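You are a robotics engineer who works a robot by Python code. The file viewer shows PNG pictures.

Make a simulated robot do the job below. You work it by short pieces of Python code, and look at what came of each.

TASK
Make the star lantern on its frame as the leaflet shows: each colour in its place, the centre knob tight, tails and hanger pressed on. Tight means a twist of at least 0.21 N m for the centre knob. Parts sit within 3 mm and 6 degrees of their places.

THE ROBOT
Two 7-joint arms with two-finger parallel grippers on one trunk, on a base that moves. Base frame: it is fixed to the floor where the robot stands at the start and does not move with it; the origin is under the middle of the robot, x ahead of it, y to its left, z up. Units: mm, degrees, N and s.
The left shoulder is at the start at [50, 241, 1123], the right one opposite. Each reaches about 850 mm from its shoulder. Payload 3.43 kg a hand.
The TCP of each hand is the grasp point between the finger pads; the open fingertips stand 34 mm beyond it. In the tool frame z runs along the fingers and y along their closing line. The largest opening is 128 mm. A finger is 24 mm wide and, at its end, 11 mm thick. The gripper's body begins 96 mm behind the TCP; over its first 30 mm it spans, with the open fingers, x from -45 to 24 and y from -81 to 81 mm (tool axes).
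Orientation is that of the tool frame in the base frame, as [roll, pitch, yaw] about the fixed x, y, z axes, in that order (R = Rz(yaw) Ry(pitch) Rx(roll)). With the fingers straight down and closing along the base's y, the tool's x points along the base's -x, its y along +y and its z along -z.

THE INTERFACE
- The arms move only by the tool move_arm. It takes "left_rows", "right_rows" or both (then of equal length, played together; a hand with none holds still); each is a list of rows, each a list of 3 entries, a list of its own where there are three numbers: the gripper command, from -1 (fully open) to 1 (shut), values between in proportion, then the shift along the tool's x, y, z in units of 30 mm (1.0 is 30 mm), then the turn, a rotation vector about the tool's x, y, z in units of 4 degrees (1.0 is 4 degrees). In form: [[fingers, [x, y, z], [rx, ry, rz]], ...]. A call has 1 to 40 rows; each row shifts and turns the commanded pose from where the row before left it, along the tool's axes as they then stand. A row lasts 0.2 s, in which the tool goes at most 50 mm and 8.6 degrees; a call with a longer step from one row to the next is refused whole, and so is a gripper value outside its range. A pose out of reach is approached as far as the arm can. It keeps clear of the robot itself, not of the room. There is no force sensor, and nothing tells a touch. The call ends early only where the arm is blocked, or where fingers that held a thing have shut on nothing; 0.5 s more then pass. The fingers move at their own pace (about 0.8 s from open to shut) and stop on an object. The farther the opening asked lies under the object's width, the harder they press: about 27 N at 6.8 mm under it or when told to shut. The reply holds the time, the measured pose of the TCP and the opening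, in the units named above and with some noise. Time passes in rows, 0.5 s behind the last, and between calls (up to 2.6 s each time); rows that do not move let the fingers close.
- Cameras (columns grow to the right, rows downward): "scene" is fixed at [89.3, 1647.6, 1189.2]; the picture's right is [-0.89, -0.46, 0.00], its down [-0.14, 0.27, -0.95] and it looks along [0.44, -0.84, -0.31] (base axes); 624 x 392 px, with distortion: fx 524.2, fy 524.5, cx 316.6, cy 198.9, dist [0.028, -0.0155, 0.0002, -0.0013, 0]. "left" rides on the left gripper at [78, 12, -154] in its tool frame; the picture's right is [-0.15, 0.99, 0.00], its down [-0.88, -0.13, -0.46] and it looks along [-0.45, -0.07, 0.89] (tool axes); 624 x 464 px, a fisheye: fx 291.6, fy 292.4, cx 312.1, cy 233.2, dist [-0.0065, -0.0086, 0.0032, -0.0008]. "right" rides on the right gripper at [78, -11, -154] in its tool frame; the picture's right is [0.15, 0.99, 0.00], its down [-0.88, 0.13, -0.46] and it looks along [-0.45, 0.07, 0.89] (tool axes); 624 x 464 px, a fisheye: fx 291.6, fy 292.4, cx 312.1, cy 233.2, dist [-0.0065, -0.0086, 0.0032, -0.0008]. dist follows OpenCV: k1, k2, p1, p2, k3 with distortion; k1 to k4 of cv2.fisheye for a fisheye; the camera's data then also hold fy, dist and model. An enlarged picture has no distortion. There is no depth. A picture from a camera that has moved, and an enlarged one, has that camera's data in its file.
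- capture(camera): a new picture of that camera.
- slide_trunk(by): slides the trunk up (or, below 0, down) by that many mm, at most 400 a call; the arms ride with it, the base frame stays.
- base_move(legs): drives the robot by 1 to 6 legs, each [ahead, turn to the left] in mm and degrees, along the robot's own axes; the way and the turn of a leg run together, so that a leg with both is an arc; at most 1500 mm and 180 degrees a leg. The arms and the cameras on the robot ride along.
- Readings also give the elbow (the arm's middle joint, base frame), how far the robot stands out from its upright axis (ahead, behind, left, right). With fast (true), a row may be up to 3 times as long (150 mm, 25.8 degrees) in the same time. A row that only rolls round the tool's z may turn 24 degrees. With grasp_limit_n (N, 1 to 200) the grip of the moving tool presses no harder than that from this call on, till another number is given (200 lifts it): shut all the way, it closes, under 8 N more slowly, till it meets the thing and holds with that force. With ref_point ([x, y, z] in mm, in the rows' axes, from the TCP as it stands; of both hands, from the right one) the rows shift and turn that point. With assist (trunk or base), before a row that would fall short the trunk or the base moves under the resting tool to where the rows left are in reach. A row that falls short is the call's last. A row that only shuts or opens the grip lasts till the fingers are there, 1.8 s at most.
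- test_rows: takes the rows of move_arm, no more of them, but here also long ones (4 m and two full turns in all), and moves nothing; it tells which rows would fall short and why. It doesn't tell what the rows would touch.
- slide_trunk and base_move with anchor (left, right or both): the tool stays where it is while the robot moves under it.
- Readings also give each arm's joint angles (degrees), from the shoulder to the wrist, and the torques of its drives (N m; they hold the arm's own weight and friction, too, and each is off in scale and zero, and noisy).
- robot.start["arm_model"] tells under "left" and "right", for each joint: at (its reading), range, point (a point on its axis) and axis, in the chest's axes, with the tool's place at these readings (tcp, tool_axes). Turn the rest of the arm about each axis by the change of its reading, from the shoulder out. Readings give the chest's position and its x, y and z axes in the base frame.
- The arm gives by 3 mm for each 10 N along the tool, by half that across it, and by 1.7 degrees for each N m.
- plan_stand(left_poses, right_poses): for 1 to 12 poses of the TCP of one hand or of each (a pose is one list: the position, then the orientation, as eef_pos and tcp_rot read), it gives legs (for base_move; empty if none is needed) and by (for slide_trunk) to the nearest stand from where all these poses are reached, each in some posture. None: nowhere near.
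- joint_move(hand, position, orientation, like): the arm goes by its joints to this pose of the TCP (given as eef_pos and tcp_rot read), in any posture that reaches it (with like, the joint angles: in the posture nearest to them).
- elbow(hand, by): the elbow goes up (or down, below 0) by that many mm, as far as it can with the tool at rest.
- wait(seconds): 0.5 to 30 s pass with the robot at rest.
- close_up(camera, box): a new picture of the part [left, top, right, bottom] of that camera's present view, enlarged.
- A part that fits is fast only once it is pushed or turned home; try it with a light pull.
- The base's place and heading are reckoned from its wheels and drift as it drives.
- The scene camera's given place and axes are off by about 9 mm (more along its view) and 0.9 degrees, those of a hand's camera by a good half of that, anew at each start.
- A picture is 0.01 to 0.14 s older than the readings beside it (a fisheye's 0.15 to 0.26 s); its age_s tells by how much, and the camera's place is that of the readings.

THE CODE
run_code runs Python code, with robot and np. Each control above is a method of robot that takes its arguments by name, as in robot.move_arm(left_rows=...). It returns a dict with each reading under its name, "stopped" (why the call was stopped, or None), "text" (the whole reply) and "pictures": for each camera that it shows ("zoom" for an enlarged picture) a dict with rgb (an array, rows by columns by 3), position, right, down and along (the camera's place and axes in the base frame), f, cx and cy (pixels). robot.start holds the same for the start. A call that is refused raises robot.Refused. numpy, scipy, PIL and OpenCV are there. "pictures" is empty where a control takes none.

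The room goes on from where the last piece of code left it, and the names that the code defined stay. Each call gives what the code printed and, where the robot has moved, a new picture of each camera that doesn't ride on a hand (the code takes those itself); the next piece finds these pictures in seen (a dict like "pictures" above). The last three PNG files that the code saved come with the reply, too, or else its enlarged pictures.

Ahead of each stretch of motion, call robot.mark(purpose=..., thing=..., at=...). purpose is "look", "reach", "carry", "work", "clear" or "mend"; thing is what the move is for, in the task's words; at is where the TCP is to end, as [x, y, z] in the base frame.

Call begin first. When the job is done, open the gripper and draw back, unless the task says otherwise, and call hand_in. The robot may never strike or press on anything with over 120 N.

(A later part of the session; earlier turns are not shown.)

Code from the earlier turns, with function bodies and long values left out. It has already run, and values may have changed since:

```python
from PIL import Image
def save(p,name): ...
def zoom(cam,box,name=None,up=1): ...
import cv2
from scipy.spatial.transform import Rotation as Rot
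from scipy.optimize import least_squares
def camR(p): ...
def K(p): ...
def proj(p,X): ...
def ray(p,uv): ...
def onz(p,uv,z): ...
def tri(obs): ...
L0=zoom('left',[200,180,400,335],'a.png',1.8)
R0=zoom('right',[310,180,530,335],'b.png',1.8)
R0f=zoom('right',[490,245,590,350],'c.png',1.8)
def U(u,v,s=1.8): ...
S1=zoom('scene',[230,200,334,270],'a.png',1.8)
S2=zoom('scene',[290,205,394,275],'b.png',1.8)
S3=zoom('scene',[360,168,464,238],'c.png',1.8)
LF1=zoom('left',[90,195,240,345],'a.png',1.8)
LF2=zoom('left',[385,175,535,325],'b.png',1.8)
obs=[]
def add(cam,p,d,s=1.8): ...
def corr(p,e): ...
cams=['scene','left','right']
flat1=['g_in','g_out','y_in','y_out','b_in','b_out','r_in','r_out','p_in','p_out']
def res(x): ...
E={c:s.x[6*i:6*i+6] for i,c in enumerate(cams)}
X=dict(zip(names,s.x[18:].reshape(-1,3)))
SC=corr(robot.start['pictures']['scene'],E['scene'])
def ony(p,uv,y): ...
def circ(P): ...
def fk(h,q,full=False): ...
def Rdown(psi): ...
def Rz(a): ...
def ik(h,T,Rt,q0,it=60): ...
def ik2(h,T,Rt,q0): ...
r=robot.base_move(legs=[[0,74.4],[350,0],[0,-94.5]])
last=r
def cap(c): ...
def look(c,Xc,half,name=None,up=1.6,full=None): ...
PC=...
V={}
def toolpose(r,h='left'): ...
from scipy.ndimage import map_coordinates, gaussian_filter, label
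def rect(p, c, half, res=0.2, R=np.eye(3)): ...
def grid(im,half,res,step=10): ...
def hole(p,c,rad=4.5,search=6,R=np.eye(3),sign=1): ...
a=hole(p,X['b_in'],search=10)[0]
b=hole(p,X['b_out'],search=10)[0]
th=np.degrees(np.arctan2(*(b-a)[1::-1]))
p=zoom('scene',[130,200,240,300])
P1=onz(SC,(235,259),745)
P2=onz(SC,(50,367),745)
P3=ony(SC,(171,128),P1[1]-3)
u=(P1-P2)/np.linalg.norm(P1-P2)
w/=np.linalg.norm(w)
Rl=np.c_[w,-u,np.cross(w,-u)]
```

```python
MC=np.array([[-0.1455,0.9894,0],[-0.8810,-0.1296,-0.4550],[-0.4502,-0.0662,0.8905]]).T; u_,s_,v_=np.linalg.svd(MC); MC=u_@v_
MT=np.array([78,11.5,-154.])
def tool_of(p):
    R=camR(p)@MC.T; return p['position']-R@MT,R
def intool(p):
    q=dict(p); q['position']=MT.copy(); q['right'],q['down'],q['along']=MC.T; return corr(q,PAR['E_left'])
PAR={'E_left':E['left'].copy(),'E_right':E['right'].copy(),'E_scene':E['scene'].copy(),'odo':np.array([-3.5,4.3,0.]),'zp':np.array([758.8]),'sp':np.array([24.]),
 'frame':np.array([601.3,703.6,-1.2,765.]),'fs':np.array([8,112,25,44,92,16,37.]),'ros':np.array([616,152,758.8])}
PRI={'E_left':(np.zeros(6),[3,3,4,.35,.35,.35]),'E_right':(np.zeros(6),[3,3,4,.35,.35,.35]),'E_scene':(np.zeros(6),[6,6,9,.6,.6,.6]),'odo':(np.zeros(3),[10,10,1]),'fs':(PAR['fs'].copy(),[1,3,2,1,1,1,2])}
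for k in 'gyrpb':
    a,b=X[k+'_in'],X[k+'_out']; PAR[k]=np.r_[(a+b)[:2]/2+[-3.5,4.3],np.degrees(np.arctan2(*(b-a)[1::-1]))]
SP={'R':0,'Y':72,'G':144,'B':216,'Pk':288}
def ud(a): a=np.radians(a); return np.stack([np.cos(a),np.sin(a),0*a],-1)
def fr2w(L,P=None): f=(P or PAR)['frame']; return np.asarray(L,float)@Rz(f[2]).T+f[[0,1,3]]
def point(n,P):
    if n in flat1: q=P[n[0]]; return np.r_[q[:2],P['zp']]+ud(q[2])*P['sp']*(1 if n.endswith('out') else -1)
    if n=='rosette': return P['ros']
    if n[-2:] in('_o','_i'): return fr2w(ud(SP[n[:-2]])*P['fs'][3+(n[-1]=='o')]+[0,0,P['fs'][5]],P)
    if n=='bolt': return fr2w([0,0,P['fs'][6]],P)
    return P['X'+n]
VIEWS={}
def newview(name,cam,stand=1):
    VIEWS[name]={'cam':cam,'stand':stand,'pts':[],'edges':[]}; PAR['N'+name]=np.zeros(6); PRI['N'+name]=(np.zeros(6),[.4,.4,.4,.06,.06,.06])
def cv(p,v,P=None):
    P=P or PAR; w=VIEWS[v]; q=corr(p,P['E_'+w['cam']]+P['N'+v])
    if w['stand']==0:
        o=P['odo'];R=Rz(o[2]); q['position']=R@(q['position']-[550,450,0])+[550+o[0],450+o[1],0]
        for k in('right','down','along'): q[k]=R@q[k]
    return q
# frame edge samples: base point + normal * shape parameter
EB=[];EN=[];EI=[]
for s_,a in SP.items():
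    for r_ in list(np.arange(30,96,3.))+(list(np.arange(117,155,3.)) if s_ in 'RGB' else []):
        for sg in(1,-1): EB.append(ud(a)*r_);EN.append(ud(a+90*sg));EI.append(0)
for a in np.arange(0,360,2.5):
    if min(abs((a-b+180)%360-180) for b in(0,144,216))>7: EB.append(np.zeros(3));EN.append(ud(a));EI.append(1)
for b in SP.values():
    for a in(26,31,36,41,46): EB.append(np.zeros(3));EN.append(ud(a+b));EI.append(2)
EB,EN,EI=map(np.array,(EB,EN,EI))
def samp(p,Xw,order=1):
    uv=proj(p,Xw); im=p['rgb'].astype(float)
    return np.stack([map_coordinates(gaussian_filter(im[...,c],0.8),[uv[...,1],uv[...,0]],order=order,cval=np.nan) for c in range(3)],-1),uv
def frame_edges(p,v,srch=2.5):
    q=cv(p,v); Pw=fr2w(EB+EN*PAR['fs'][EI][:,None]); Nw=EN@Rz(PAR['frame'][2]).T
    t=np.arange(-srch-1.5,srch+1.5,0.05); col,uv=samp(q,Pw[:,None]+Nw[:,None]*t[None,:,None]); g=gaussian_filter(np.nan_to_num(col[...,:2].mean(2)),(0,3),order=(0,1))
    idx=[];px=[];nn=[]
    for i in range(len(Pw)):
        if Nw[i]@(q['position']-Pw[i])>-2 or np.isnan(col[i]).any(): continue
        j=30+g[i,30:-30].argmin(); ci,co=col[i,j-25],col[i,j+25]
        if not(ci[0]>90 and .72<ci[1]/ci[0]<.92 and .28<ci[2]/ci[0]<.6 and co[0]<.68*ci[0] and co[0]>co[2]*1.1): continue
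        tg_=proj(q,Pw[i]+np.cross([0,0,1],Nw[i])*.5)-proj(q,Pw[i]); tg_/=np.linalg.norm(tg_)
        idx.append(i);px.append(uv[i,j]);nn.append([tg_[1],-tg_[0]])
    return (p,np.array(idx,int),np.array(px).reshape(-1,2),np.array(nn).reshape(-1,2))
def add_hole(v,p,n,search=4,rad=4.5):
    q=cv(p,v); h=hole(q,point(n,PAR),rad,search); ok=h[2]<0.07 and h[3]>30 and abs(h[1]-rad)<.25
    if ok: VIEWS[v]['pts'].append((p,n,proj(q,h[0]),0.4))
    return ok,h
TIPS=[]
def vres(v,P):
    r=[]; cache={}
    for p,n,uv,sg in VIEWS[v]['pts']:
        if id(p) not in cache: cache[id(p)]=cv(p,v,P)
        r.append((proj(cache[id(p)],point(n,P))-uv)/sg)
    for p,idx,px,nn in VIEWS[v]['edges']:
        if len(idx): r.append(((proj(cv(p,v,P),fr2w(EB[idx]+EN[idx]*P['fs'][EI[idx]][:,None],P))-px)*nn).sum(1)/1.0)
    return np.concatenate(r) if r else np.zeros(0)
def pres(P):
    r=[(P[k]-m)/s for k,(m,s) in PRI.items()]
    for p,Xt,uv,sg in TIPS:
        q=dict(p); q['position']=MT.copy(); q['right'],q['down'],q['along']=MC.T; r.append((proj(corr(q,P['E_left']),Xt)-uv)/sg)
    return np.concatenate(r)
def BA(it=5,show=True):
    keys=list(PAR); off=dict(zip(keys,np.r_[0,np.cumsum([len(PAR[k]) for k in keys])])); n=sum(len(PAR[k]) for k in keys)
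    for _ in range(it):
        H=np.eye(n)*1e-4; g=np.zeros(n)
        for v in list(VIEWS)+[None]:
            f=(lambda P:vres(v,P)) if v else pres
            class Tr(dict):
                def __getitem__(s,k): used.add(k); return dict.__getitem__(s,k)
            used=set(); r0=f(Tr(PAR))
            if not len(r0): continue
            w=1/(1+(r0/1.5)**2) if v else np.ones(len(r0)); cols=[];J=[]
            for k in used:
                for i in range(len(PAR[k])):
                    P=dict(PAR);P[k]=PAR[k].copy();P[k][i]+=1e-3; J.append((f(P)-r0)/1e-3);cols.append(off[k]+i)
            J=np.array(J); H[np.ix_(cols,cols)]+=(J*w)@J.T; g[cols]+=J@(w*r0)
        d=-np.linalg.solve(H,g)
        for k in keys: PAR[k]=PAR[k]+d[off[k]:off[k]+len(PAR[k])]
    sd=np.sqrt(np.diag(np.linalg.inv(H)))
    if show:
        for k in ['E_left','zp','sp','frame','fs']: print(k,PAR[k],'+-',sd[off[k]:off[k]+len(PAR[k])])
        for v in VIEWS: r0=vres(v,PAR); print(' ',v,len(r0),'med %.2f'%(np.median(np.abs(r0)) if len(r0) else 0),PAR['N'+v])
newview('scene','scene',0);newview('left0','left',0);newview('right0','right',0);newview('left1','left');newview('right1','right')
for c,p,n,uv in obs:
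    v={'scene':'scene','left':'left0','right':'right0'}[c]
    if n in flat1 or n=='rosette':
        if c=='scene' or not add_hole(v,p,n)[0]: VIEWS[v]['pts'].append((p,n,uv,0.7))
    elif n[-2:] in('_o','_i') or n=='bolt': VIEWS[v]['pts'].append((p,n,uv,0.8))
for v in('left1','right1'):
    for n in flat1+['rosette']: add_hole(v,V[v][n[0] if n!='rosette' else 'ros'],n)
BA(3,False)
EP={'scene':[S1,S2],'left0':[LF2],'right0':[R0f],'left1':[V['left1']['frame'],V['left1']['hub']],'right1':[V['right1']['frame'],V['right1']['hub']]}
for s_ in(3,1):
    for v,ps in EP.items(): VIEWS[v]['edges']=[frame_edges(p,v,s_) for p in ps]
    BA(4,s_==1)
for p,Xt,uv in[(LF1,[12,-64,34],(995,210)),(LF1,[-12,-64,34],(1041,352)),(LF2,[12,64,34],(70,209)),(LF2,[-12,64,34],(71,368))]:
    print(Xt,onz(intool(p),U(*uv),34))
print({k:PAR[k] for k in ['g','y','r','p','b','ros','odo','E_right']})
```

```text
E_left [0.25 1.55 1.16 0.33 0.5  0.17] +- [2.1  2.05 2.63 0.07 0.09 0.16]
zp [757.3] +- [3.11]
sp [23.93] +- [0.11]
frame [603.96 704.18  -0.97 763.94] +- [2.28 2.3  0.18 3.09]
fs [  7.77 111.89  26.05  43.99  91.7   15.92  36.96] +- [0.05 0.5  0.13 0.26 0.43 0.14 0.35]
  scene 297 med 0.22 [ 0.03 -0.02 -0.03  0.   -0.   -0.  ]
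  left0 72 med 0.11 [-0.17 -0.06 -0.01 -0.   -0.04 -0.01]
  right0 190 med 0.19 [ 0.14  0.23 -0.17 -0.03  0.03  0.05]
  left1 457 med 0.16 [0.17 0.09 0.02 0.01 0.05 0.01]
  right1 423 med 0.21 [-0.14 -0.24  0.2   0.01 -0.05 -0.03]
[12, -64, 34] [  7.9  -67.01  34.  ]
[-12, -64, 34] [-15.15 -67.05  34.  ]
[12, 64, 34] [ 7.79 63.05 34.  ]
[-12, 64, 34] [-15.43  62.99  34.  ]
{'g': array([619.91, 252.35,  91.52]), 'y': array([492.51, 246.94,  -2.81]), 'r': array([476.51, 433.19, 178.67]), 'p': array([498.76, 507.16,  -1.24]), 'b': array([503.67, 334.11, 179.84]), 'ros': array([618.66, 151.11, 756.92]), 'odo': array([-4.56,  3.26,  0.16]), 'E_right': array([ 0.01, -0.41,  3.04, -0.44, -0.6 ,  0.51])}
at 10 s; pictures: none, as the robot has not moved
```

```python
TIPS=[(p,np.array(Xt,float),np.array(U(*uv)),4.) for p,Xt,uv in[(LF1,[11.6,-64,34],(995,210)),(LF1,[-11.6,-64,34],(1041,352)),(LF2,[11.6,64,34],(70,209)),(LF2,[-11.6,64,34],(71,368))]]
BA(5)
print({k:PAR[k] for k in ['g','y','r','p','b','ros','odo','E_right']})
def gc(gap): return float(np.clip(1-2*gap/128,-1,1))
def rows_from(start,poses,grips):
    t,R=start; rows=[]
    if np.isscalar(grips): grips=[grips]*len(poses)
    for (t2,R2),g in zip(poses,grips):
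        rows.append([float(g),(R.T@(t2-t)/30).tolist(),(np.degrees(Rot.from_matrix(R.T@R2).as_rotvec())/4).tolist()]); t,R=t2,R2
    return rows
def yaw_of(R,near=180): a=np.degrees(np.arctan2(R[1,0],R[0,0])); return near+(a-near+180)%360-180
def flow(start,via,psi0,psi1,rad=40,vmax=42,acc=12,wmax=8,rot=(0,0),R1=None):
    # polyline with rounded corners; the yaw turns between rot[0] mm after the start and rot[1] mm before the end
    W=[start[0]]+[np.array(v,float) for v in via]; C=[W[0]]
    for a,b,c in zip(W,W[1:],W[2:]):
        la,lc=np.linalg.norm(a-b),np.linalg.norm(c-b); A=b+(a-b)/la*min(rad,la/2);Cc=b+(c-b)/lc*min(rad,lc/2)
        C+=[(1-s)**2*A+2*s*(1-s)*b+s*s*Cc for s in np.linspace(0,1,20)]
    C=np.array(C+[W[-1]]); S=np.r_[0,np.cumsum(np.linalg.norm(np.diff(C,axis=0),axis=1)+1e-9)]; Lt=S[-1]; s=np.linspace(0,Lt,2000); ds=s[1]
    fr=np.clip((s-rot[0])/max(Lt-rot[0]-rot[1],1e-6),0,1); dpsi=np.abs(np.gradient(fr,s)*(psi1-psi0))
    v=np.minimum(vmax,wmax/(dpsi+1e-9)); v[0]=v[-1]=0
    for i in range(1,2000): v[i]=min(v[i],np.sqrt(v[i-1]**2+2*acc*ds))
    for i in range(1998,-1,-1): v[i]=min(v[i],np.sqrt(v[i+1]**2+2*acc*ds))
    T=np.r_[0,np.cumsum(2*ds/(v[1:]+v[:-1]))]; n=int(np.ceil(T[-1])); sk=np.interp(np.arange(1,n+1)/n*T[-1],T,s)
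    tilt0=Rot.from_matrix(Rdown(psi0).T@start[1]).as_rotvec(); tilt1=np.zeros(3) if R1 is None else Rot.from_matrix(Rdown(psi1).T@R1).as_rotvec(); out=[]
    for x in sk:
        f=np.interp(x,s,fr); out.append((np.array([np.interp(x,S,C[:,k]) for k in range(3)]),Rdown(psi0+f*(psi1-psi0))@Rot.from_rotvec(tilt0*(1-f)+tilt1*f).as_matrix()))
    return out
cur=tool_of(cap('left')); print(cur[0],yaw_of(cur[1]))
g=PAR['g']; zp=PAR['zp'][0]
hov=[g[0],g[1],zp+34+50]
pl=flow(cur,[hov],yaw_of(cur[1]),g[2]); rl=rows_from(cur,pl,gc(44))
rs=toolpose(last,'right'); pr=flow(rs,[[300,-90,1067]],159.6,159.6,acc=15); pr+=[pr[-1]]*(len(pl)-len(pr)); rr=rows_from(rs,pr,-1)
print(len(rl),len(rr),min(np.linalg.norm((a[0]-b[0])[:2]) for a,b in zip(pl,pr)))
print(robot.test_rows(left_rows=rl,right_rows=rr)['text'])
```

```text
E_left [ 1.53 -1.97  1.98  0.33  0.52  0.13] +- [0.57 0.55 1.33 0.07 0.09 0.14]
zp [754.62] +- [2.38]
sp [23.95] +- [0.11]
frame [602.32 706.73  -0.92 761.28] +- [1.1  0.77 0.16 2.36]
fs [  7.78 111.98  26.07  44.02  91.76  15.94  36.98] +- [0.05 0.48 0.13 0.25 0.42 0.14 0.34]
  scene 297 med 0.22 [ 0.04 -0.01 -0.03  0.   -0.   -0.  ]
  left0 72 med 0.10 [-0.17 -0.03 -0.01 -0.01 -0.04 -0.01]
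  right0 190 med 0.19 [ 0.15  0.22 -0.17 -0.02  0.03  0.05]
  left1 457 med 0.16 [0.16 0.12 0.01 0.01 0.05 0.01]
  right1 423 med 0.21 [-0.12 -0.27  0.22  0.01 -0.05 -0.04]
{'g': array([618.66, 254.54,  91.57]), 'y': array([491.16, 249.03,  -2.77]), 'r': array([474.99, 435.42, 178.71]), 'p': array([497.2 , 509.47,  -1.19]), 'b': array([502.26, 336.28, 179.89]), 'ros': array([617.49, 153.23, 754.24]), 'odo': array([-3.84,  3.65,  0.17]), 'E_right': array([ 1.61, -3.11,  4.21, -0.44, -0.58,  0.47])}
[ 502.58  642.14 1089.63] 159.6155849584668
15 15 378.3208681776987
left hand would fall short: row 11, 12, 13, 14, 15 (row 11: joint 1, 2 at its end (1 is at the shoulder); short by 4.0 mm and 0.0 degrees; another posture of the arm reaches the last pose; with assist the robot looks for a place from which the rows are in reach)
at 10 s; pictures: scene
```

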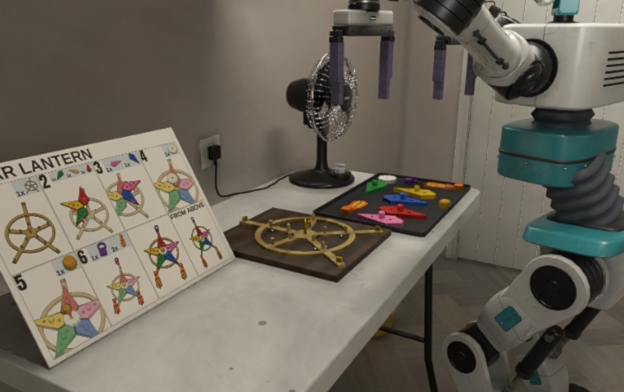

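```python
for via in ([540,640,900],[600,660,900],[620,620,1000],[650,680,880],[520,640,860],[560,560,880],[640,560,1050]):
    pl=flow(cur,[via,hov,[617,153,840]],yaw_of(cur[1]),g[2],rad=150); print(via,len(pl),robot.test_rows(left_rows=rows_from(cur,pl,gc(44)))['text'])
ch=np.array(last['chest position']);Rc=np.array(last['chest axes']).T
q1,e=ik2('left',Rc.T@(np.array(hov)-ch),Rc.T@Rdown(g[2]),[80,40,-70,100,80,-90,0]); q0=np.array(last['left_joint angles']);print(q1,e)
for s_ in np.linspace(0,1,11):
    t,R,P,A=fk('left',q0+(q1-q0)*s_,True); print(Rc@t+ch,Rc@R[:,2],Rc@P[3]+ch)
```

```text
[540, 640, 900] 20 every row is in reach
[600, 660, 900] 20 every row is in reach
[620, 620, 1000] 19 left hand would fall short: row 13, 14, 15, 16, 17, 18, 19 (row 13: joint 1, 2 at its end (1 is at the shoulder); short by 27.0 mm and 3.0 degrees; another posture of the arm reaches the last pose; with assist the robot looks for a place from which the rows are in reach)
[650, 680, 880] 21 every row is in reach
[520, 640, 860] 20 every row is in reach
[560, 560, 880] 19 left hand would fall short: row 13, 14, 15, 16, 17, 18, 19 (row 13: joint 1, 2 at its end (1 is at the shoulder); short by 28.0 mm and 3.0 degrees; another posture of the arm reaches the last pose; with assist the robot looks for a place from which the rows are in reach)
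[640, 560, 1050] 19 left hand would fall short: row 13, 14, 15, 16, 17, 18, 19 (row 13: joint 1, 2 at its end (1 is at the shoulder); short by 32.0 mm and 3.0 degrees; another posture of the arm reaches the last pose; with assist the robot looks for a place from which the rows are in reach)
[ 88.32  22.99 -96.34  80.87  89.58 -82.84 -10.02] 0.004818281979142686
[ 502.17  642.17 1089.  ] [-0.  0. -1.] [ 284.56  830.56 1238.86]
[ 528.53  633.58 1054.73] [-0.03 -0.15 -0.99] [ 307.09  839.98 1193.72]
[ 553.79  612.2  1018.24] [-0.07 -0.26 -0.96] [ 335.3   838.21 1151.9 ]
[576.08 578.19 982.27] [-0.11 -0.34 -0.93] [ 367.74  825.6  1115.92]
[593.54 533.57 949.06] [-0.17 -0.39 -0.91] [ 402.53  802.98 1087.8 ]
[604.92 481.86 919.93] [-0.21 -0.39 -0.9 ] [ 437.46  771.6  1068.95]
[610.19 427.47 895.2 ] [-0.24 -0.35 -0.9 ] [ 470.22  733.   1060.03]
[610.86 374.79 874.58] [-0.25 -0.29 -0.92] [ 498.59  688.94 1060.96]
[609.93 327.37 857.75] [-0.21 -0.2  -0.96] [ 520.54  641.25 1070.96]
[611.28 287.23 845.18] [-0.13 -0.1  -0.99] [ 534.48  591.75 1088.63]
[618.67 254.54 838.62] [ 0. -0. -1.] [ 539.28  542.13 1112.09]
at 10 s; pictures: scene
```

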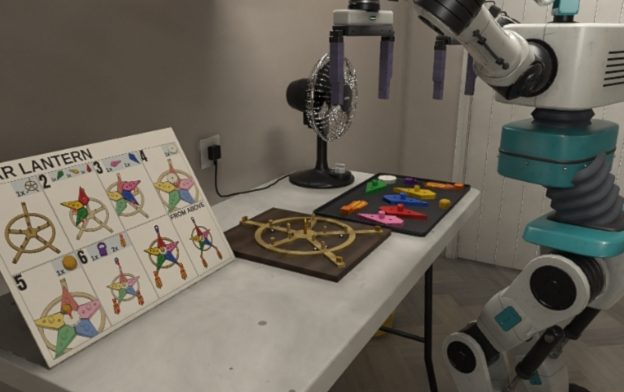

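```python
W1=[570,640,885]
pl=flow(cur,[W1],yaw_of(cur[1]),140,acc=10); pl2=flow(pl[-1],[hov],140,g[2])
pr=flow(rs,[[300,-90,1067]],159.6,159.6,acc=15,vmax=46); n=max(len(pl),len(pr)); pr+=[pr[-1]]*(n-len(pr)); 
pl=flow(cur,[W1],yaw_of(cur[1]),140,acc=6.5); print(len(pl),n); n=max(n,len(pl)); pl+=[pl[-1]]*(n-len(pl));pr+=[pr[-1]]*(n-len(pr))
t1=robot.test_rows(left_rows=rows_from(cur,pl+pl2,-1),right_rows=rows_from(rs,pr+[pr[-1]]*len(pl2),-1))['text'];print(t1)
if t1.startswith('every'):
    robot.mark(purpose='reach',thing='green star point',at=[g[0],g[1],zp+40])
    last=robot.move_arm(left_rows=rows_from(cur,pl,-1),right_rows=rows_from(rs,pr,-1)); print(last['text'])
    CMD=pl[-1]; f=cap('left'); save(f,'left.png'); t,R=tool_of(f); print(t,yaw_of(R),R[:,2]*57.3)
    E={c:PAR['E_'+c] for c in cams}
    V['left2']={k:look('left',[*PAR[k][:2],756],60) for k in 'rp'}
    V['left2']['frame']=look('left',[602,706,765],185,'a.png'); V['left2']['hub']=look('left',[602,706,765],110)
```

```text
12 12
every row is in reach
time: 12.4
left_eef_pos: [570.1, 639.7, 884.9]
left_tcp_rot: [179.8, -0.2, 140.1]
left_finger_gap: 128.1
left_joint angles: [20.3, 96.3, -24.6, 116.9, 93.2, -83.8, 4.9]
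left_joint torques: [4.93, 10.27, 6.53, -0.95, -0.02, -0.14, 0.02]
left_elbow: [342.8, 836.7, 1155.1]
right_eef_pos: [298.7, -90.7, 1066.5]
right_tcp_rot: [179.9, 0.1, 159.6]
right_finger_gap: 128.1
right_joint angles: [108.8, 71.7, -75.0, 117.0, -68.0, 115.8, -128.8]
right_joint torques: [8.48, -2.12, 5.3, -1.7, -0.03, 0.18, 0.07]
right_elbow: [59.8, -214.5, 1165.4]
left joints allow a turn about the tool's z of: [170.0, -170.0]
right joints allow a turn about the tool's z of: [300.0, -40.0]
trunk travel left (down, up): [-294.0, 107.0]
robot x, y, heading: [97.6, 338.7, -20.4]
stands out: [387.0, 280.0, 612.0, 595.0]
chest position: [97.8, 339.2, 1123.2]
chest axes: [[0.9371, -0.3491, 0.0001], [0.3491, 0.9371, 0.0], [-0.0001, 0.0, 1.0]]
[569.26 639.42 885.38] 140.01348624203467 [ -0.01   0.21 -57.3 ]
at 12 s; pictures: scene, left.png, a.png
```

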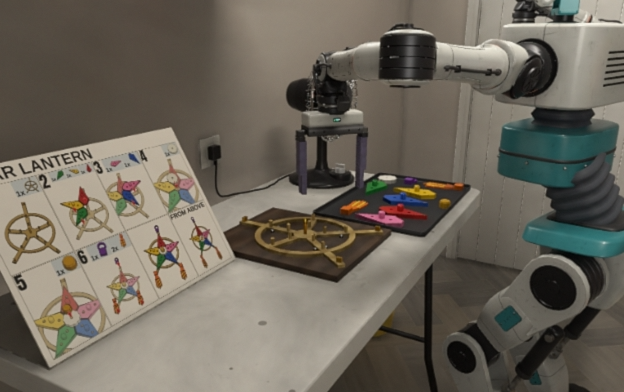

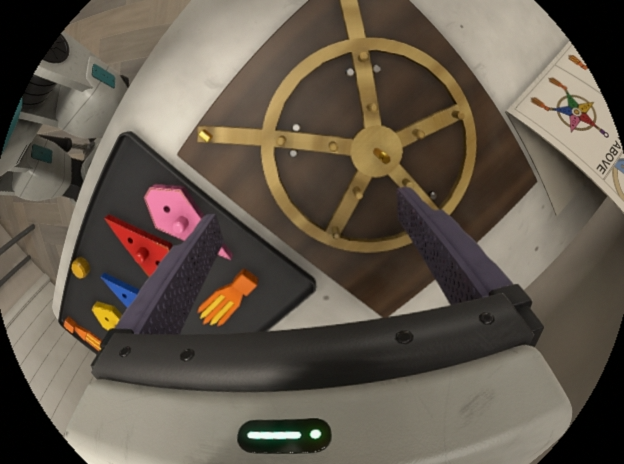

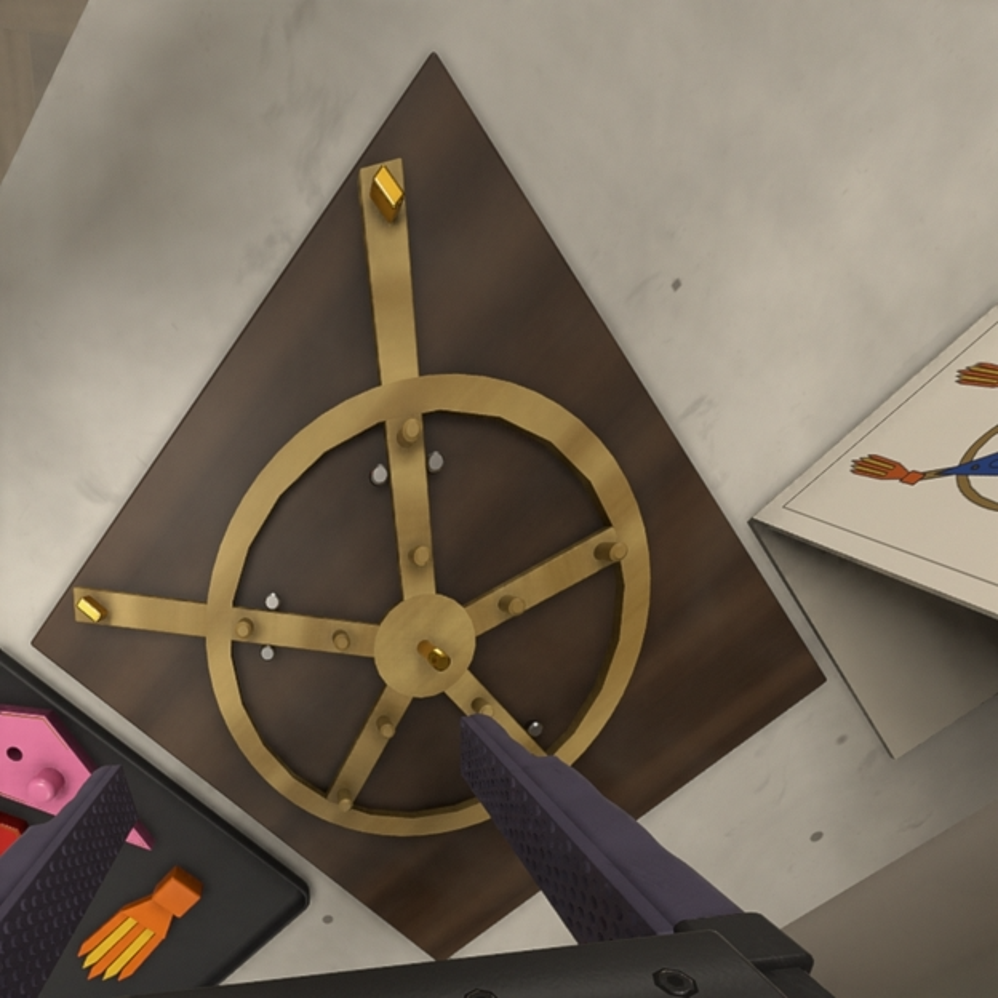

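```python
def tabpos(k): return fr2w(ud(SP[k])*165+[0,0,6])
for k in 'BG': V['left2']['tab'+k]=look('left',tabpos(k),30)
V['left2']['t1']=look('left',[595,475,750],70)
def register(v,holes={},fpics=[],show=True):
    global E
    newview(v,'left')
    for n,p in holes.items(): ok,h=add_hole(v,p,n); print(n,ok,h[0]-point(n,PAR))
    if fpics:
        VIEWS[v]['edges']=[frame_edges(p,v,3) for p in fpics]; BA(4,False)
        VIEWS[v]['edges']=[frame_edges(p,v,.8) for p in fpics]
    BA(4,show); E={c:PAR['E_'+c] for c in cams}
register('left2',{'p_in':V['left2']['p'],'r_out':V['left2']['r']},[V['left2']['frame'],V['left2']['hub']])
g=PAR['g']; zp=PAR['zp'][0]; hov=[g[0],g[1],zp+34+45]; print(g,hov)
pl=flow(CMD,[hov],140,g[2]); pl3=flow(pl[-1],[[617,153,840]],g[2],g[2])
t1=robot.test_rows(left_rows=rows_from(CMD,pl+pl3,gc(44)))['text'];print(t1)
def state(name='left.png'):
    f=cap('left'); save(f,name); t,R=tool_of(f); print('tool',t,'yaw %.2f'%yaw_of(R),'tilt',R[:2,2]*57.3,'| minus cmd',t-CMD[0],'| eef',np.array(last['left_eef_pos'])-CMD[0]); return t,R
def go(pl,grips,**kw):
    global last,CMD
    last=robot.move_arm(left_rows=rows_from(CMD,pl,grips),**kw); CMD=pl[-1]
    print('rows',len(pl),'stopped',last['stopped'],'t',last['time'],'gap',last['left_finger_gap'],'q',last['left_joint angles'],'tau',last['left_joint torques'],'chest',last['chest position'])
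    if last['stopped'] or 'short' in last['text']: print(last['text'])
if t1.startswith('every'):
    go(pl,gc(44)); state()
    V['left3']={k:look('left',[*PAR[k][:2],756],45,'a.png' if k=='g' else None) for k in ['g','y','b','r','ros']}
```

```text
p_in True [-2.32  0.05  0.  ]
r_out True [-2.29  0.35  0.  ]
E_left [ 1.96 -1.96  1.08  0.39  0.46  0.13] +- [0.55 0.53 1.3  0.06 0.08 0.14]
zp [755.12] +- [1.47]
sp [23.94] +- [0.06]
frame [600.69 706.78  -1.01 761.7 ] +- [0.76 0.66 0.15 1.46]
fs [  7.77 111.91  26.04  44.    91.72  15.92  36.96] +- [0.03 0.24 0.08 0.2  0.26 0.13 0.32]
  scene 297 med 0.25 [ 0.04 -0.01 -0.03  0.   -0.   -0.  ]
  left0 72 med 0.12 [-0.28 -0.11 -0.08 -0.   -0.04  0.02]
  right0 190 med 0.20 [ 0.23  0.35 -0.14 -0.04  0.04  0.05]
  left1 457 med 0.16 [-0.28 -0.32  0.14  0.04  0.03  0.05]
  right1 423 med 0.22 [-0.2  -0.43  0.17  0.02 -0.05 -0.03]
  left2 510 med 0.17 [ 0.68  0.36 -0.14 -0.03  0.03 -0.07]
[616.48 254.69  91.51] [np.float64(616.4759383193417), np.float64(254.693339450241), np.float64(834.1206175338395)]
every row is in reach
rows 13 stopped None t 15.4 gap 43.6 q [68.7, 20.5, -67.7, 81.1, 68.0, -100.6, -13.4] tau [13.54, -0.36, 6.04, 2.12, -0.03, 0.01, 0.03] chest [96.5, 339.9, 1122.1]
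tool [614.97 255.18 832.9 ] yaw 91.33 tilt [-0.39  0.05] | minus cmd [-1.51  0.49 -1.22] | eef [-1.38 -0.39 -1.92]
at 15 s; pictures: scene, left.png, a.png
```

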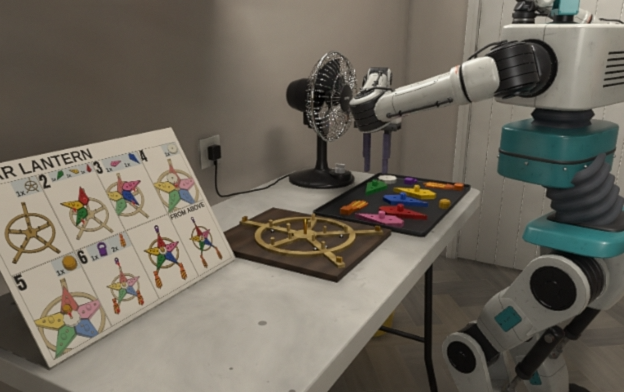

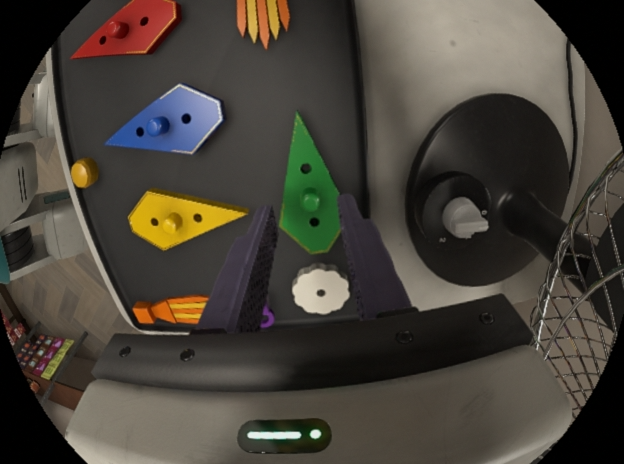

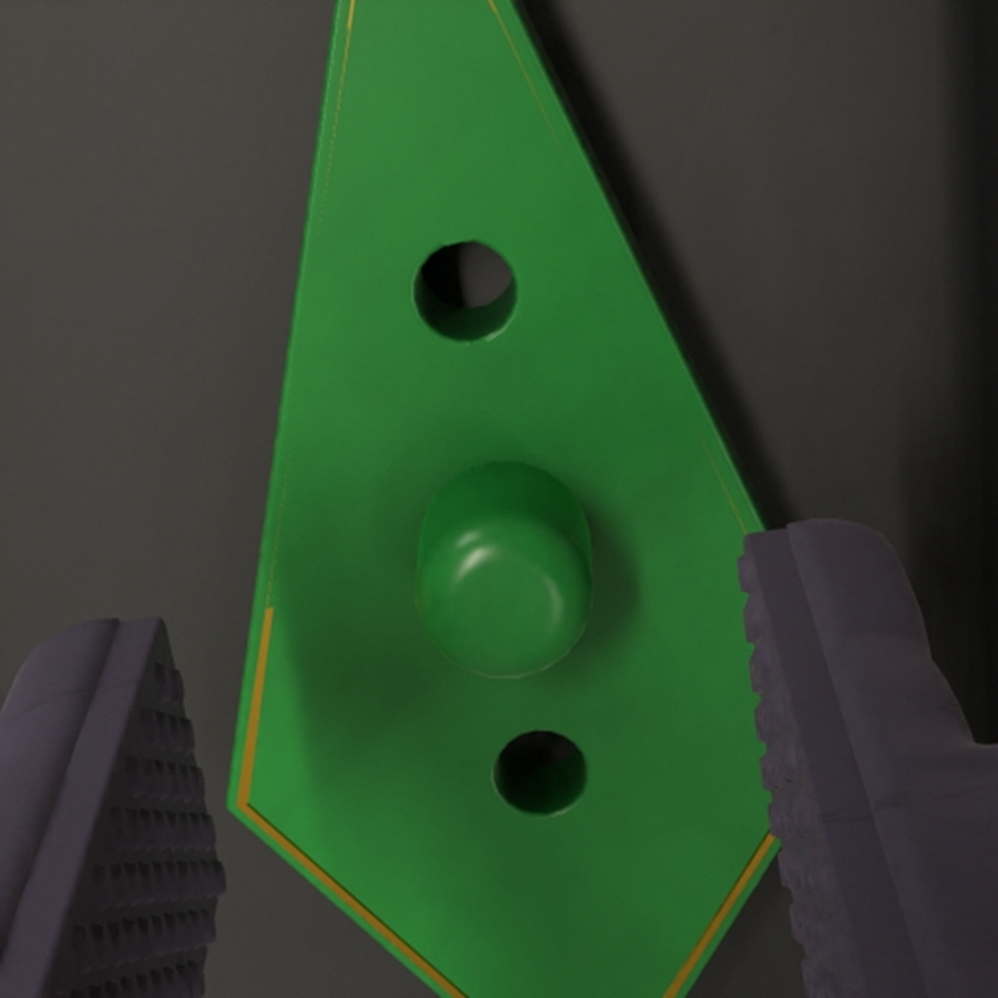

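```python
register('left3',{n:V['left3'][n[0] if n!='rosette' else 'ros'] for n in ['g_in','g_out','y_in','y_out','b_in','b_out','r_in','r_out','rosette']})
print({k:PAR[k] for k in ['g','y','r','p','b','ros','odo','E_right']})
V['left3']['knob']=look('left',[412,300,755],30,'b.png')
V['left3']['t2']=look('left',[430,140,750],50)
p=V['left3']['g']; q=intool(p)
print('tips',onz(q,U(163,617,1.6),34),onz(q,U(746,533,1.6),34))
def piece_in_tool(p,z0,x0=0,y0=0,search=6):
    q=intool(p); z=z0; a=np.array([x0+24,y0,z]);b=np.array([x0-24,y0,z])
    for i in range(3):
        ha=hole(q,a,search=search if i==0 else 1);hb=hole(q,b,search=search if i==0 else 1); s=48/np.linalg.norm(ha[0]-hb[0])
        a=q['position']+(ha[0]-q['position'])*s;b=q['position']+(hb[0]-q['position'])*s
    print('holes r/res',np.round(ha[1:3]+hb[1:3],2))
    return (a+b)/2,np.degrees(np.arctan2(*(a-b)[1::-1]))
c,an=piece_in_tool(p,78); t,R=tool_of(p); print(c,an,t+R@c)
# piece thickness and knob height from the scene
q=cv(S3,'scene'); pk=PAR['r']; tip=np.r_[pk[:2],0]+ud(pk[2])*71
def onvert(q,uv,xy):
    d=ray(q,uv); return q['position']+d*((np.array(xy[:2])-q['position'][:2])@d[:2])/(d[:2]@d[:2])
print('tip top/bottom',onvert(q,U(712,474),tip),onvert(q,U(710,516),tip),'knob top',onvert(q,U(446,364),pk))
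look('scene',[615,255,900],140,'c.png');
```

```text
g_in True [ 0.34 -1.14  0.  ]
g_out True [ 0.46 -0.94  0.  ]
y_in True [-0.07 -0.71  0.  ]
y_out True [ 0.06 -0.81  0.  ]
b_in True [ 0.24 -0.51  0.  ]
b_out True [ 0.11 -0.41  0.  ]
r_in True [ 0.39 -0.14  0.  ]
r_out True [ 0.28 -0.04  0.  ]
rosette True [-0.26 -1.53  0.  ]
E_left [ 1.59 -2.03  1.05  0.37  0.48  0.07] +- [0.47 0.5  1.22 0.04 0.06 0.09]
zp [755.35] +- [1.3]
sp [23.95] +- [0.04]
frame [600.57 706.4   -0.98 761.94] +- [0.73 0.63 0.1  1.3 ]
fs [  7.77 111.9   26.03  44.    91.71  15.92  36.95] +- [0.03 0.15 0.07 0.19 0.21 0.12 0.31]
  scene 297 med 0.25 [ 0.04 -0.01 -0.03  0.   -0.   -0.  ]
  left0 72 med 0.10 [-0.3  -0.07 -0.2  -0.01 -0.05  0.03]
  right0 190 med 0.20 [ 0.24  0.38 -0.13 -0.04  0.04  0.04]
  left1 457 med 0.16 [-0.31 -0.23  0.02  0.04  0.01  0.08]
  right1 423 med 0.21 [-0.22 -0.45  0.15  0.03 -0.06 -0.02]
  left2 510 med 0.18 [ 0.66  0.6  -0.22 -0.03  0.02 -0.04]
  left3 18 med 0.13 [-0.1  -0.38  0.32  0.02  0.03 -0.07]
{'g': array([616.64, 254.24,  91.51]), 'y': array([489.14, 248.84,  -2.78]), 'r': array([473.11, 435.28, 178.67]), 'p': array([495.33, 509.3 ,  -1.23]), 'b': array([500.29, 336.12, 179.86]), 'ros': array([615.01, 153.14, 755.49]), 'odo': array([-4.69,  3.88,  0.12]), 'E_right': array([ 1.49, -4.16,  2.69, -0.43, -0.62,  0.48])}
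tips [ 11.61 -22.69  34.  ] [11.83 22.53 34.  ]
holes r/res [4.53 0.03 4.51 0.03]
[-1.44  2.15 77.28] -0.08092757278028619 [616.63 253.85 755.61]
tip top/bottom [401.93 436.87 755.03] [401.66 436.8  743.86] knob top [473.23 435.32 772.08]
at 15 s; pictures: b.png, c.png
```

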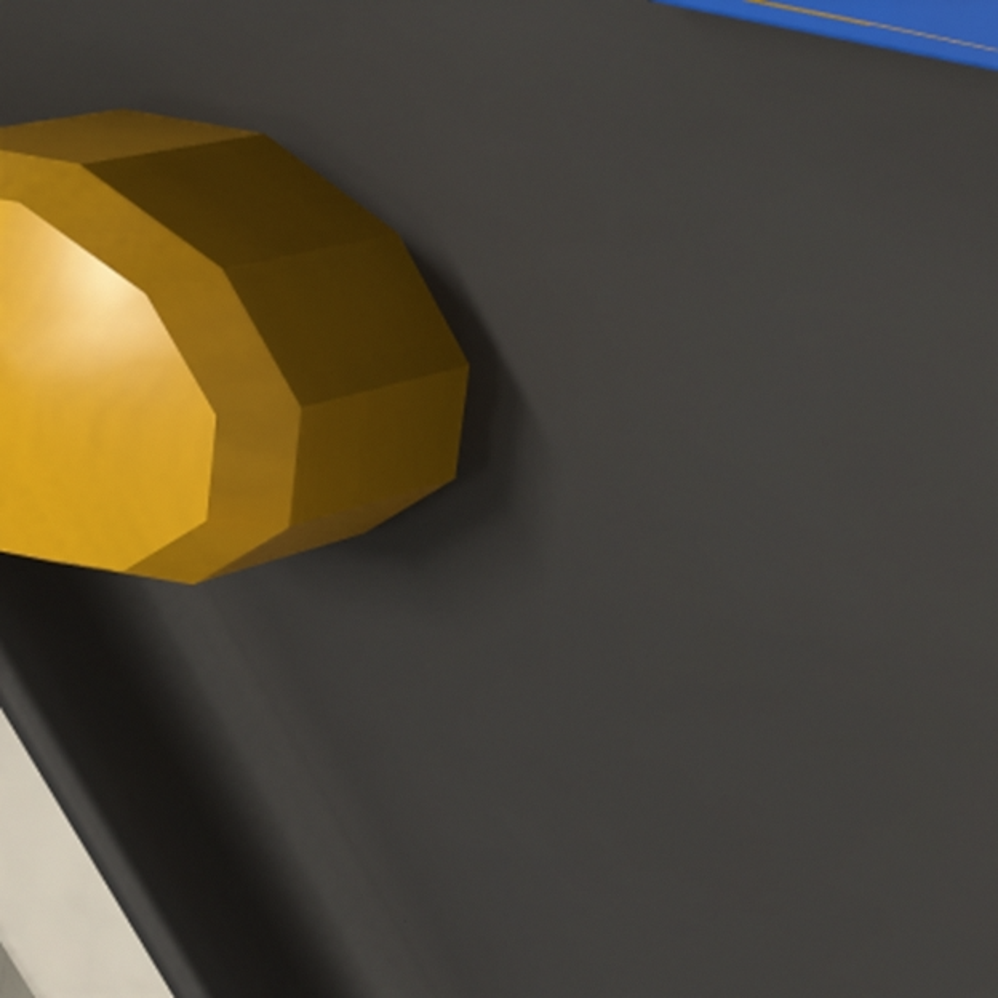

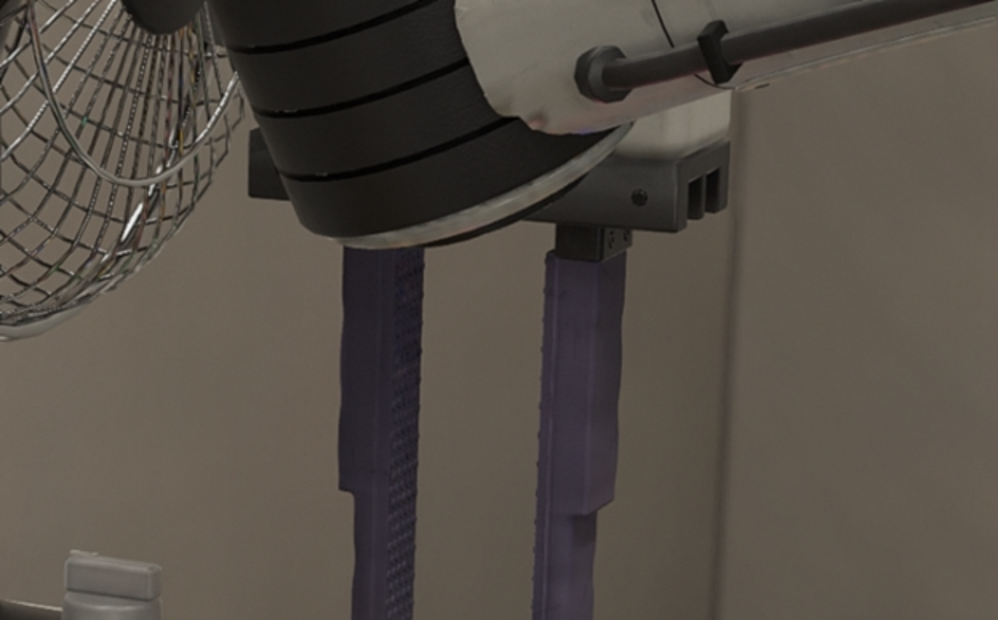

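```python
TIPS=[(p_,np.array(Xt,float),np.array(U(*uv)),3.) for p_,Xt,uv in[(LF1,[11.6,-64.8,34],(995,210)),(LF1,[-11.6,-64.8,34],(1041,352)),(LF2,[11.6,64.8,34],(70,209)),(LF2,[-11.6,64.8,34],(71,368))]]
TIPS+=[(p,np.array([11.6,-22.6,34]),np.array(U(163,617,1.6)),4.),(p,np.array([11.6,22.6,34]),np.array(U(746,533,1.6)),4.)]
PRI['sp']=(np.array([24.]),[0.01])
BA(4); E={c:PAR['E_'+c] for c in cams}
c,an=piece_in_tool(p,78); t,R=tool_of(p); print(c,an)
def grasp_piece(c,name,psi,zt=37):
    t,R=tool_of(cap('left')); tgt=CMD[0]+R@(c-[0,0,zt])
    robot.mark(purpose='reach',thing=name+' star point',at=tgt.tolist())
    pl=flow(CMD,[tgt],psi,psi,acc=8); go(pl+[pl[-1]],[gc(44)]*len(pl)+[1])
grasp_piece(c,'green',yaw_of(CMD[1]))
t,R=state(); p=look('left',t+R@[0,0,37],50,'a.png'); print(piece_in_tool(p,37))
```

```text
E_left [ 1.77 -1.86 -0.09  0.37  0.49  0.05] +- [0.29 0.31 0.95 0.04 0.05 0.08]
zp [755.94] +- [0.96]
sp [24.] +- [0.01]
frame [600.57 706.93  -0.95 762.55] +- [0.54 0.46 0.09 0.97]
fs [  7.78 112.05  26.07  44.05  91.83  15.94  37.  ] +- [0.03 0.1  0.06 0.18 0.19 0.12 0.31]
  scene 297 med 0.25 [ 0.04 -0.01 -0.03  0.   -0.   -0.  ]
  left0 72 med 0.11 [-0.28 -0.05 -0.28 -0.01 -0.05  0.03]
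  right0 190 med 0.21 [ 0.21  0.39 -0.13 -0.04  0.04  0.04]
  left1 457 med 0.16 [-0.22 -0.22 -0.14  0.04  0.01  0.08]
  right1 423 med 0.21 [-0.19 -0.46  0.15  0.03 -0.06 -0.03]
  left2 510 med 0.18 [ 0.71  0.5  -0.16 -0.02  0.02 -0.04]
  left3 18 med 0.18 [-0.05 -0.25  0.55  0.01  0.03 -0.08]
holes r/res [4.53 0.03 4.51 0.03]
[-1.14  2.4  76.17] -0.10292764924856486
rows 6 stopped None t 17.6 gap 14.5 q [65.4, 20.1, -69.2, 79.0, 65.2, -96.4, -14.9] tau [13.65, 0.32, 5.84, 2.39, 0.05, -0.07, -0.01] chest [96.5, 339.8, 1122.1]
tool [616.69 253.9  795.06] yaw 91.33 tilt [-0.19 -0.02] | minus cmd [-1.94  0.25  0.13] | eef [-2.43  0.96 -2.54]
holes r/res [4.54 0.04 4.51 0.01]
(array([-0.36, -0.04, 38.09]), np.float64(-0.13211297574904354))
at 18 s; pictures: scene, left.png, a.png
```

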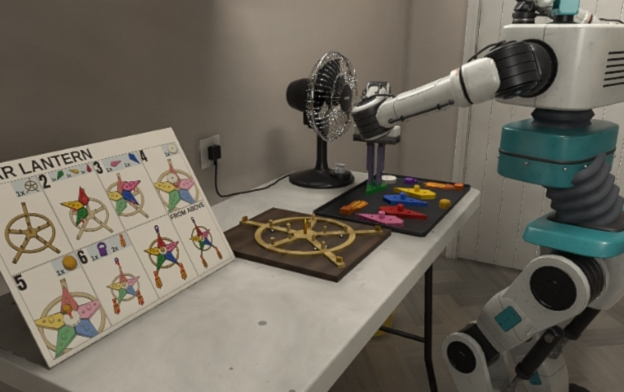

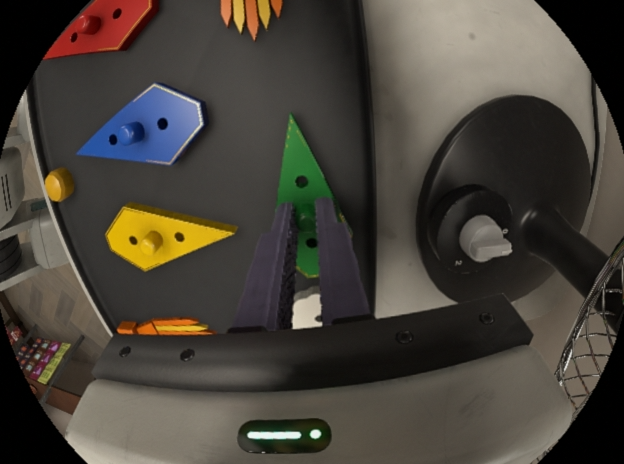

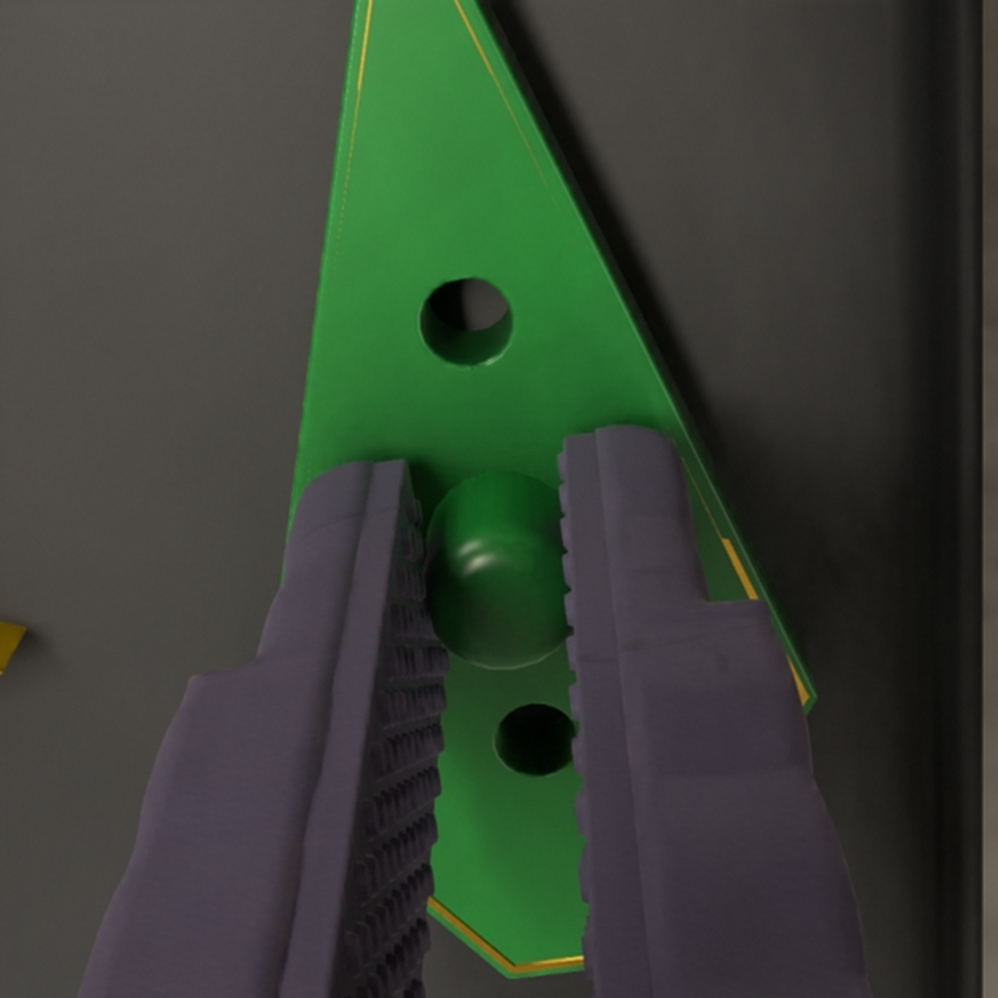

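```python
def seat(k): return fr2w(ud(SP[k])*68)
def carry(k,name,psi1,zh=74,zc=866,off=(0,0,0)):
    s=seat(k)+off; psi0=PSI; c0=CMD[0]
    pl=flow(CMD,[[c0[0],c0[1],zc],[s[0],s[1],zc+4],s+[0,0,zh]],psi0,psi1,rad=45,rot=(45,25))
    t1=robot.test_rows(left_rows=rows_from(CMD,pl,1))['text'];print(len(pl),t1)
    if t1.startswith('every'):
        robot.mark(purpose='carry',thing=name+' star point',at=(s+[0,0,50]).tolist()); go(pl,1); return True
PSI=yaw_of(CMD[1]); psi=144+PAR['frame'][2]
if carry('G','green',psi):
    PSI=psi; t,R=state(); p=look('left',t+R@[0,0,37],50,'a.png'); print(piece_in_tool(p,38))
    V['left4']={'piece':p,'f1':look('left',seat('G'),110,'b.png'),'f2':look('left',fr2w([0,0,0]),115)}
    register('left4',{},[V['left4']['f1'],V['left4']['f2']])
```

```text
18 every row is in reach
rows 18 stopped None t 21.6 gap 14.5 q [50.3, 107.5, -70.1, 110.8, 94.1, -69.2, -12.0] tau [2.76, 8.43, 6.17, -0.63, -0.01, -0.04, 0.05] chest [98.6, 339.9, 1123.7]
tool [545.48 749.9  836.16] yaw 142.93 tilt [-0.12  0.33] | minus cmd [-0.74  2.1  -0.39] | eef [-0.32  1.   -1.05]
holes r/res [4.57 0.05 4.71 0.04]
(array([-0.45, -0.13, 38.21]), np.float64(-0.06862897214245396))
E_left [ 1.79 -1.83 -0.16  0.37  0.49  0.01] +- [0.28 0.31 0.94 0.04 0.05 0.07]
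zp [755.94] +- [0.94]
sp [24.] +- [0.01]
frame [600.34 707.04  -0.92 762.52] +- [0.45 0.42 0.07 0.95]
fs [  7.78 112.06  26.07  44.06  91.83  15.94  37.  ] +- [0.03 0.09 0.06 0.18 0.19 0.12 0.31]
  scene 297 med 0.25 [ 0.05 -0.01 -0.04  0.   -0.   -0.  ]
  left0 72 med 0.10 [-0.28 -0.04 -0.32 -0.01 -0.04  0.04]
  right0 190 med 0.20 [ 0.21  0.41 -0.13 -0.04  0.04  0.04]
  left1 457 med 0.16 [-0.24 -0.29 -0.16  0.04  0.02  0.09]
  right1 423 med 0.21 [-0.19 -0.48  0.14  0.03 -0.06 -0.03]
  left2 510 med 0.17 [ 0.63  0.37 -0.16 -0.02  0.03 -0.03]
  left3 18 med 0.15 [-0.05 -0.33  0.59  0.01  0.04 -0.07]
  left4 204 med 0.17 [ 0.08  0.24  0.   -0.01 -0.03 -0.04]
at 22 s; pictures: scene, left.png, a.png, b.png
```

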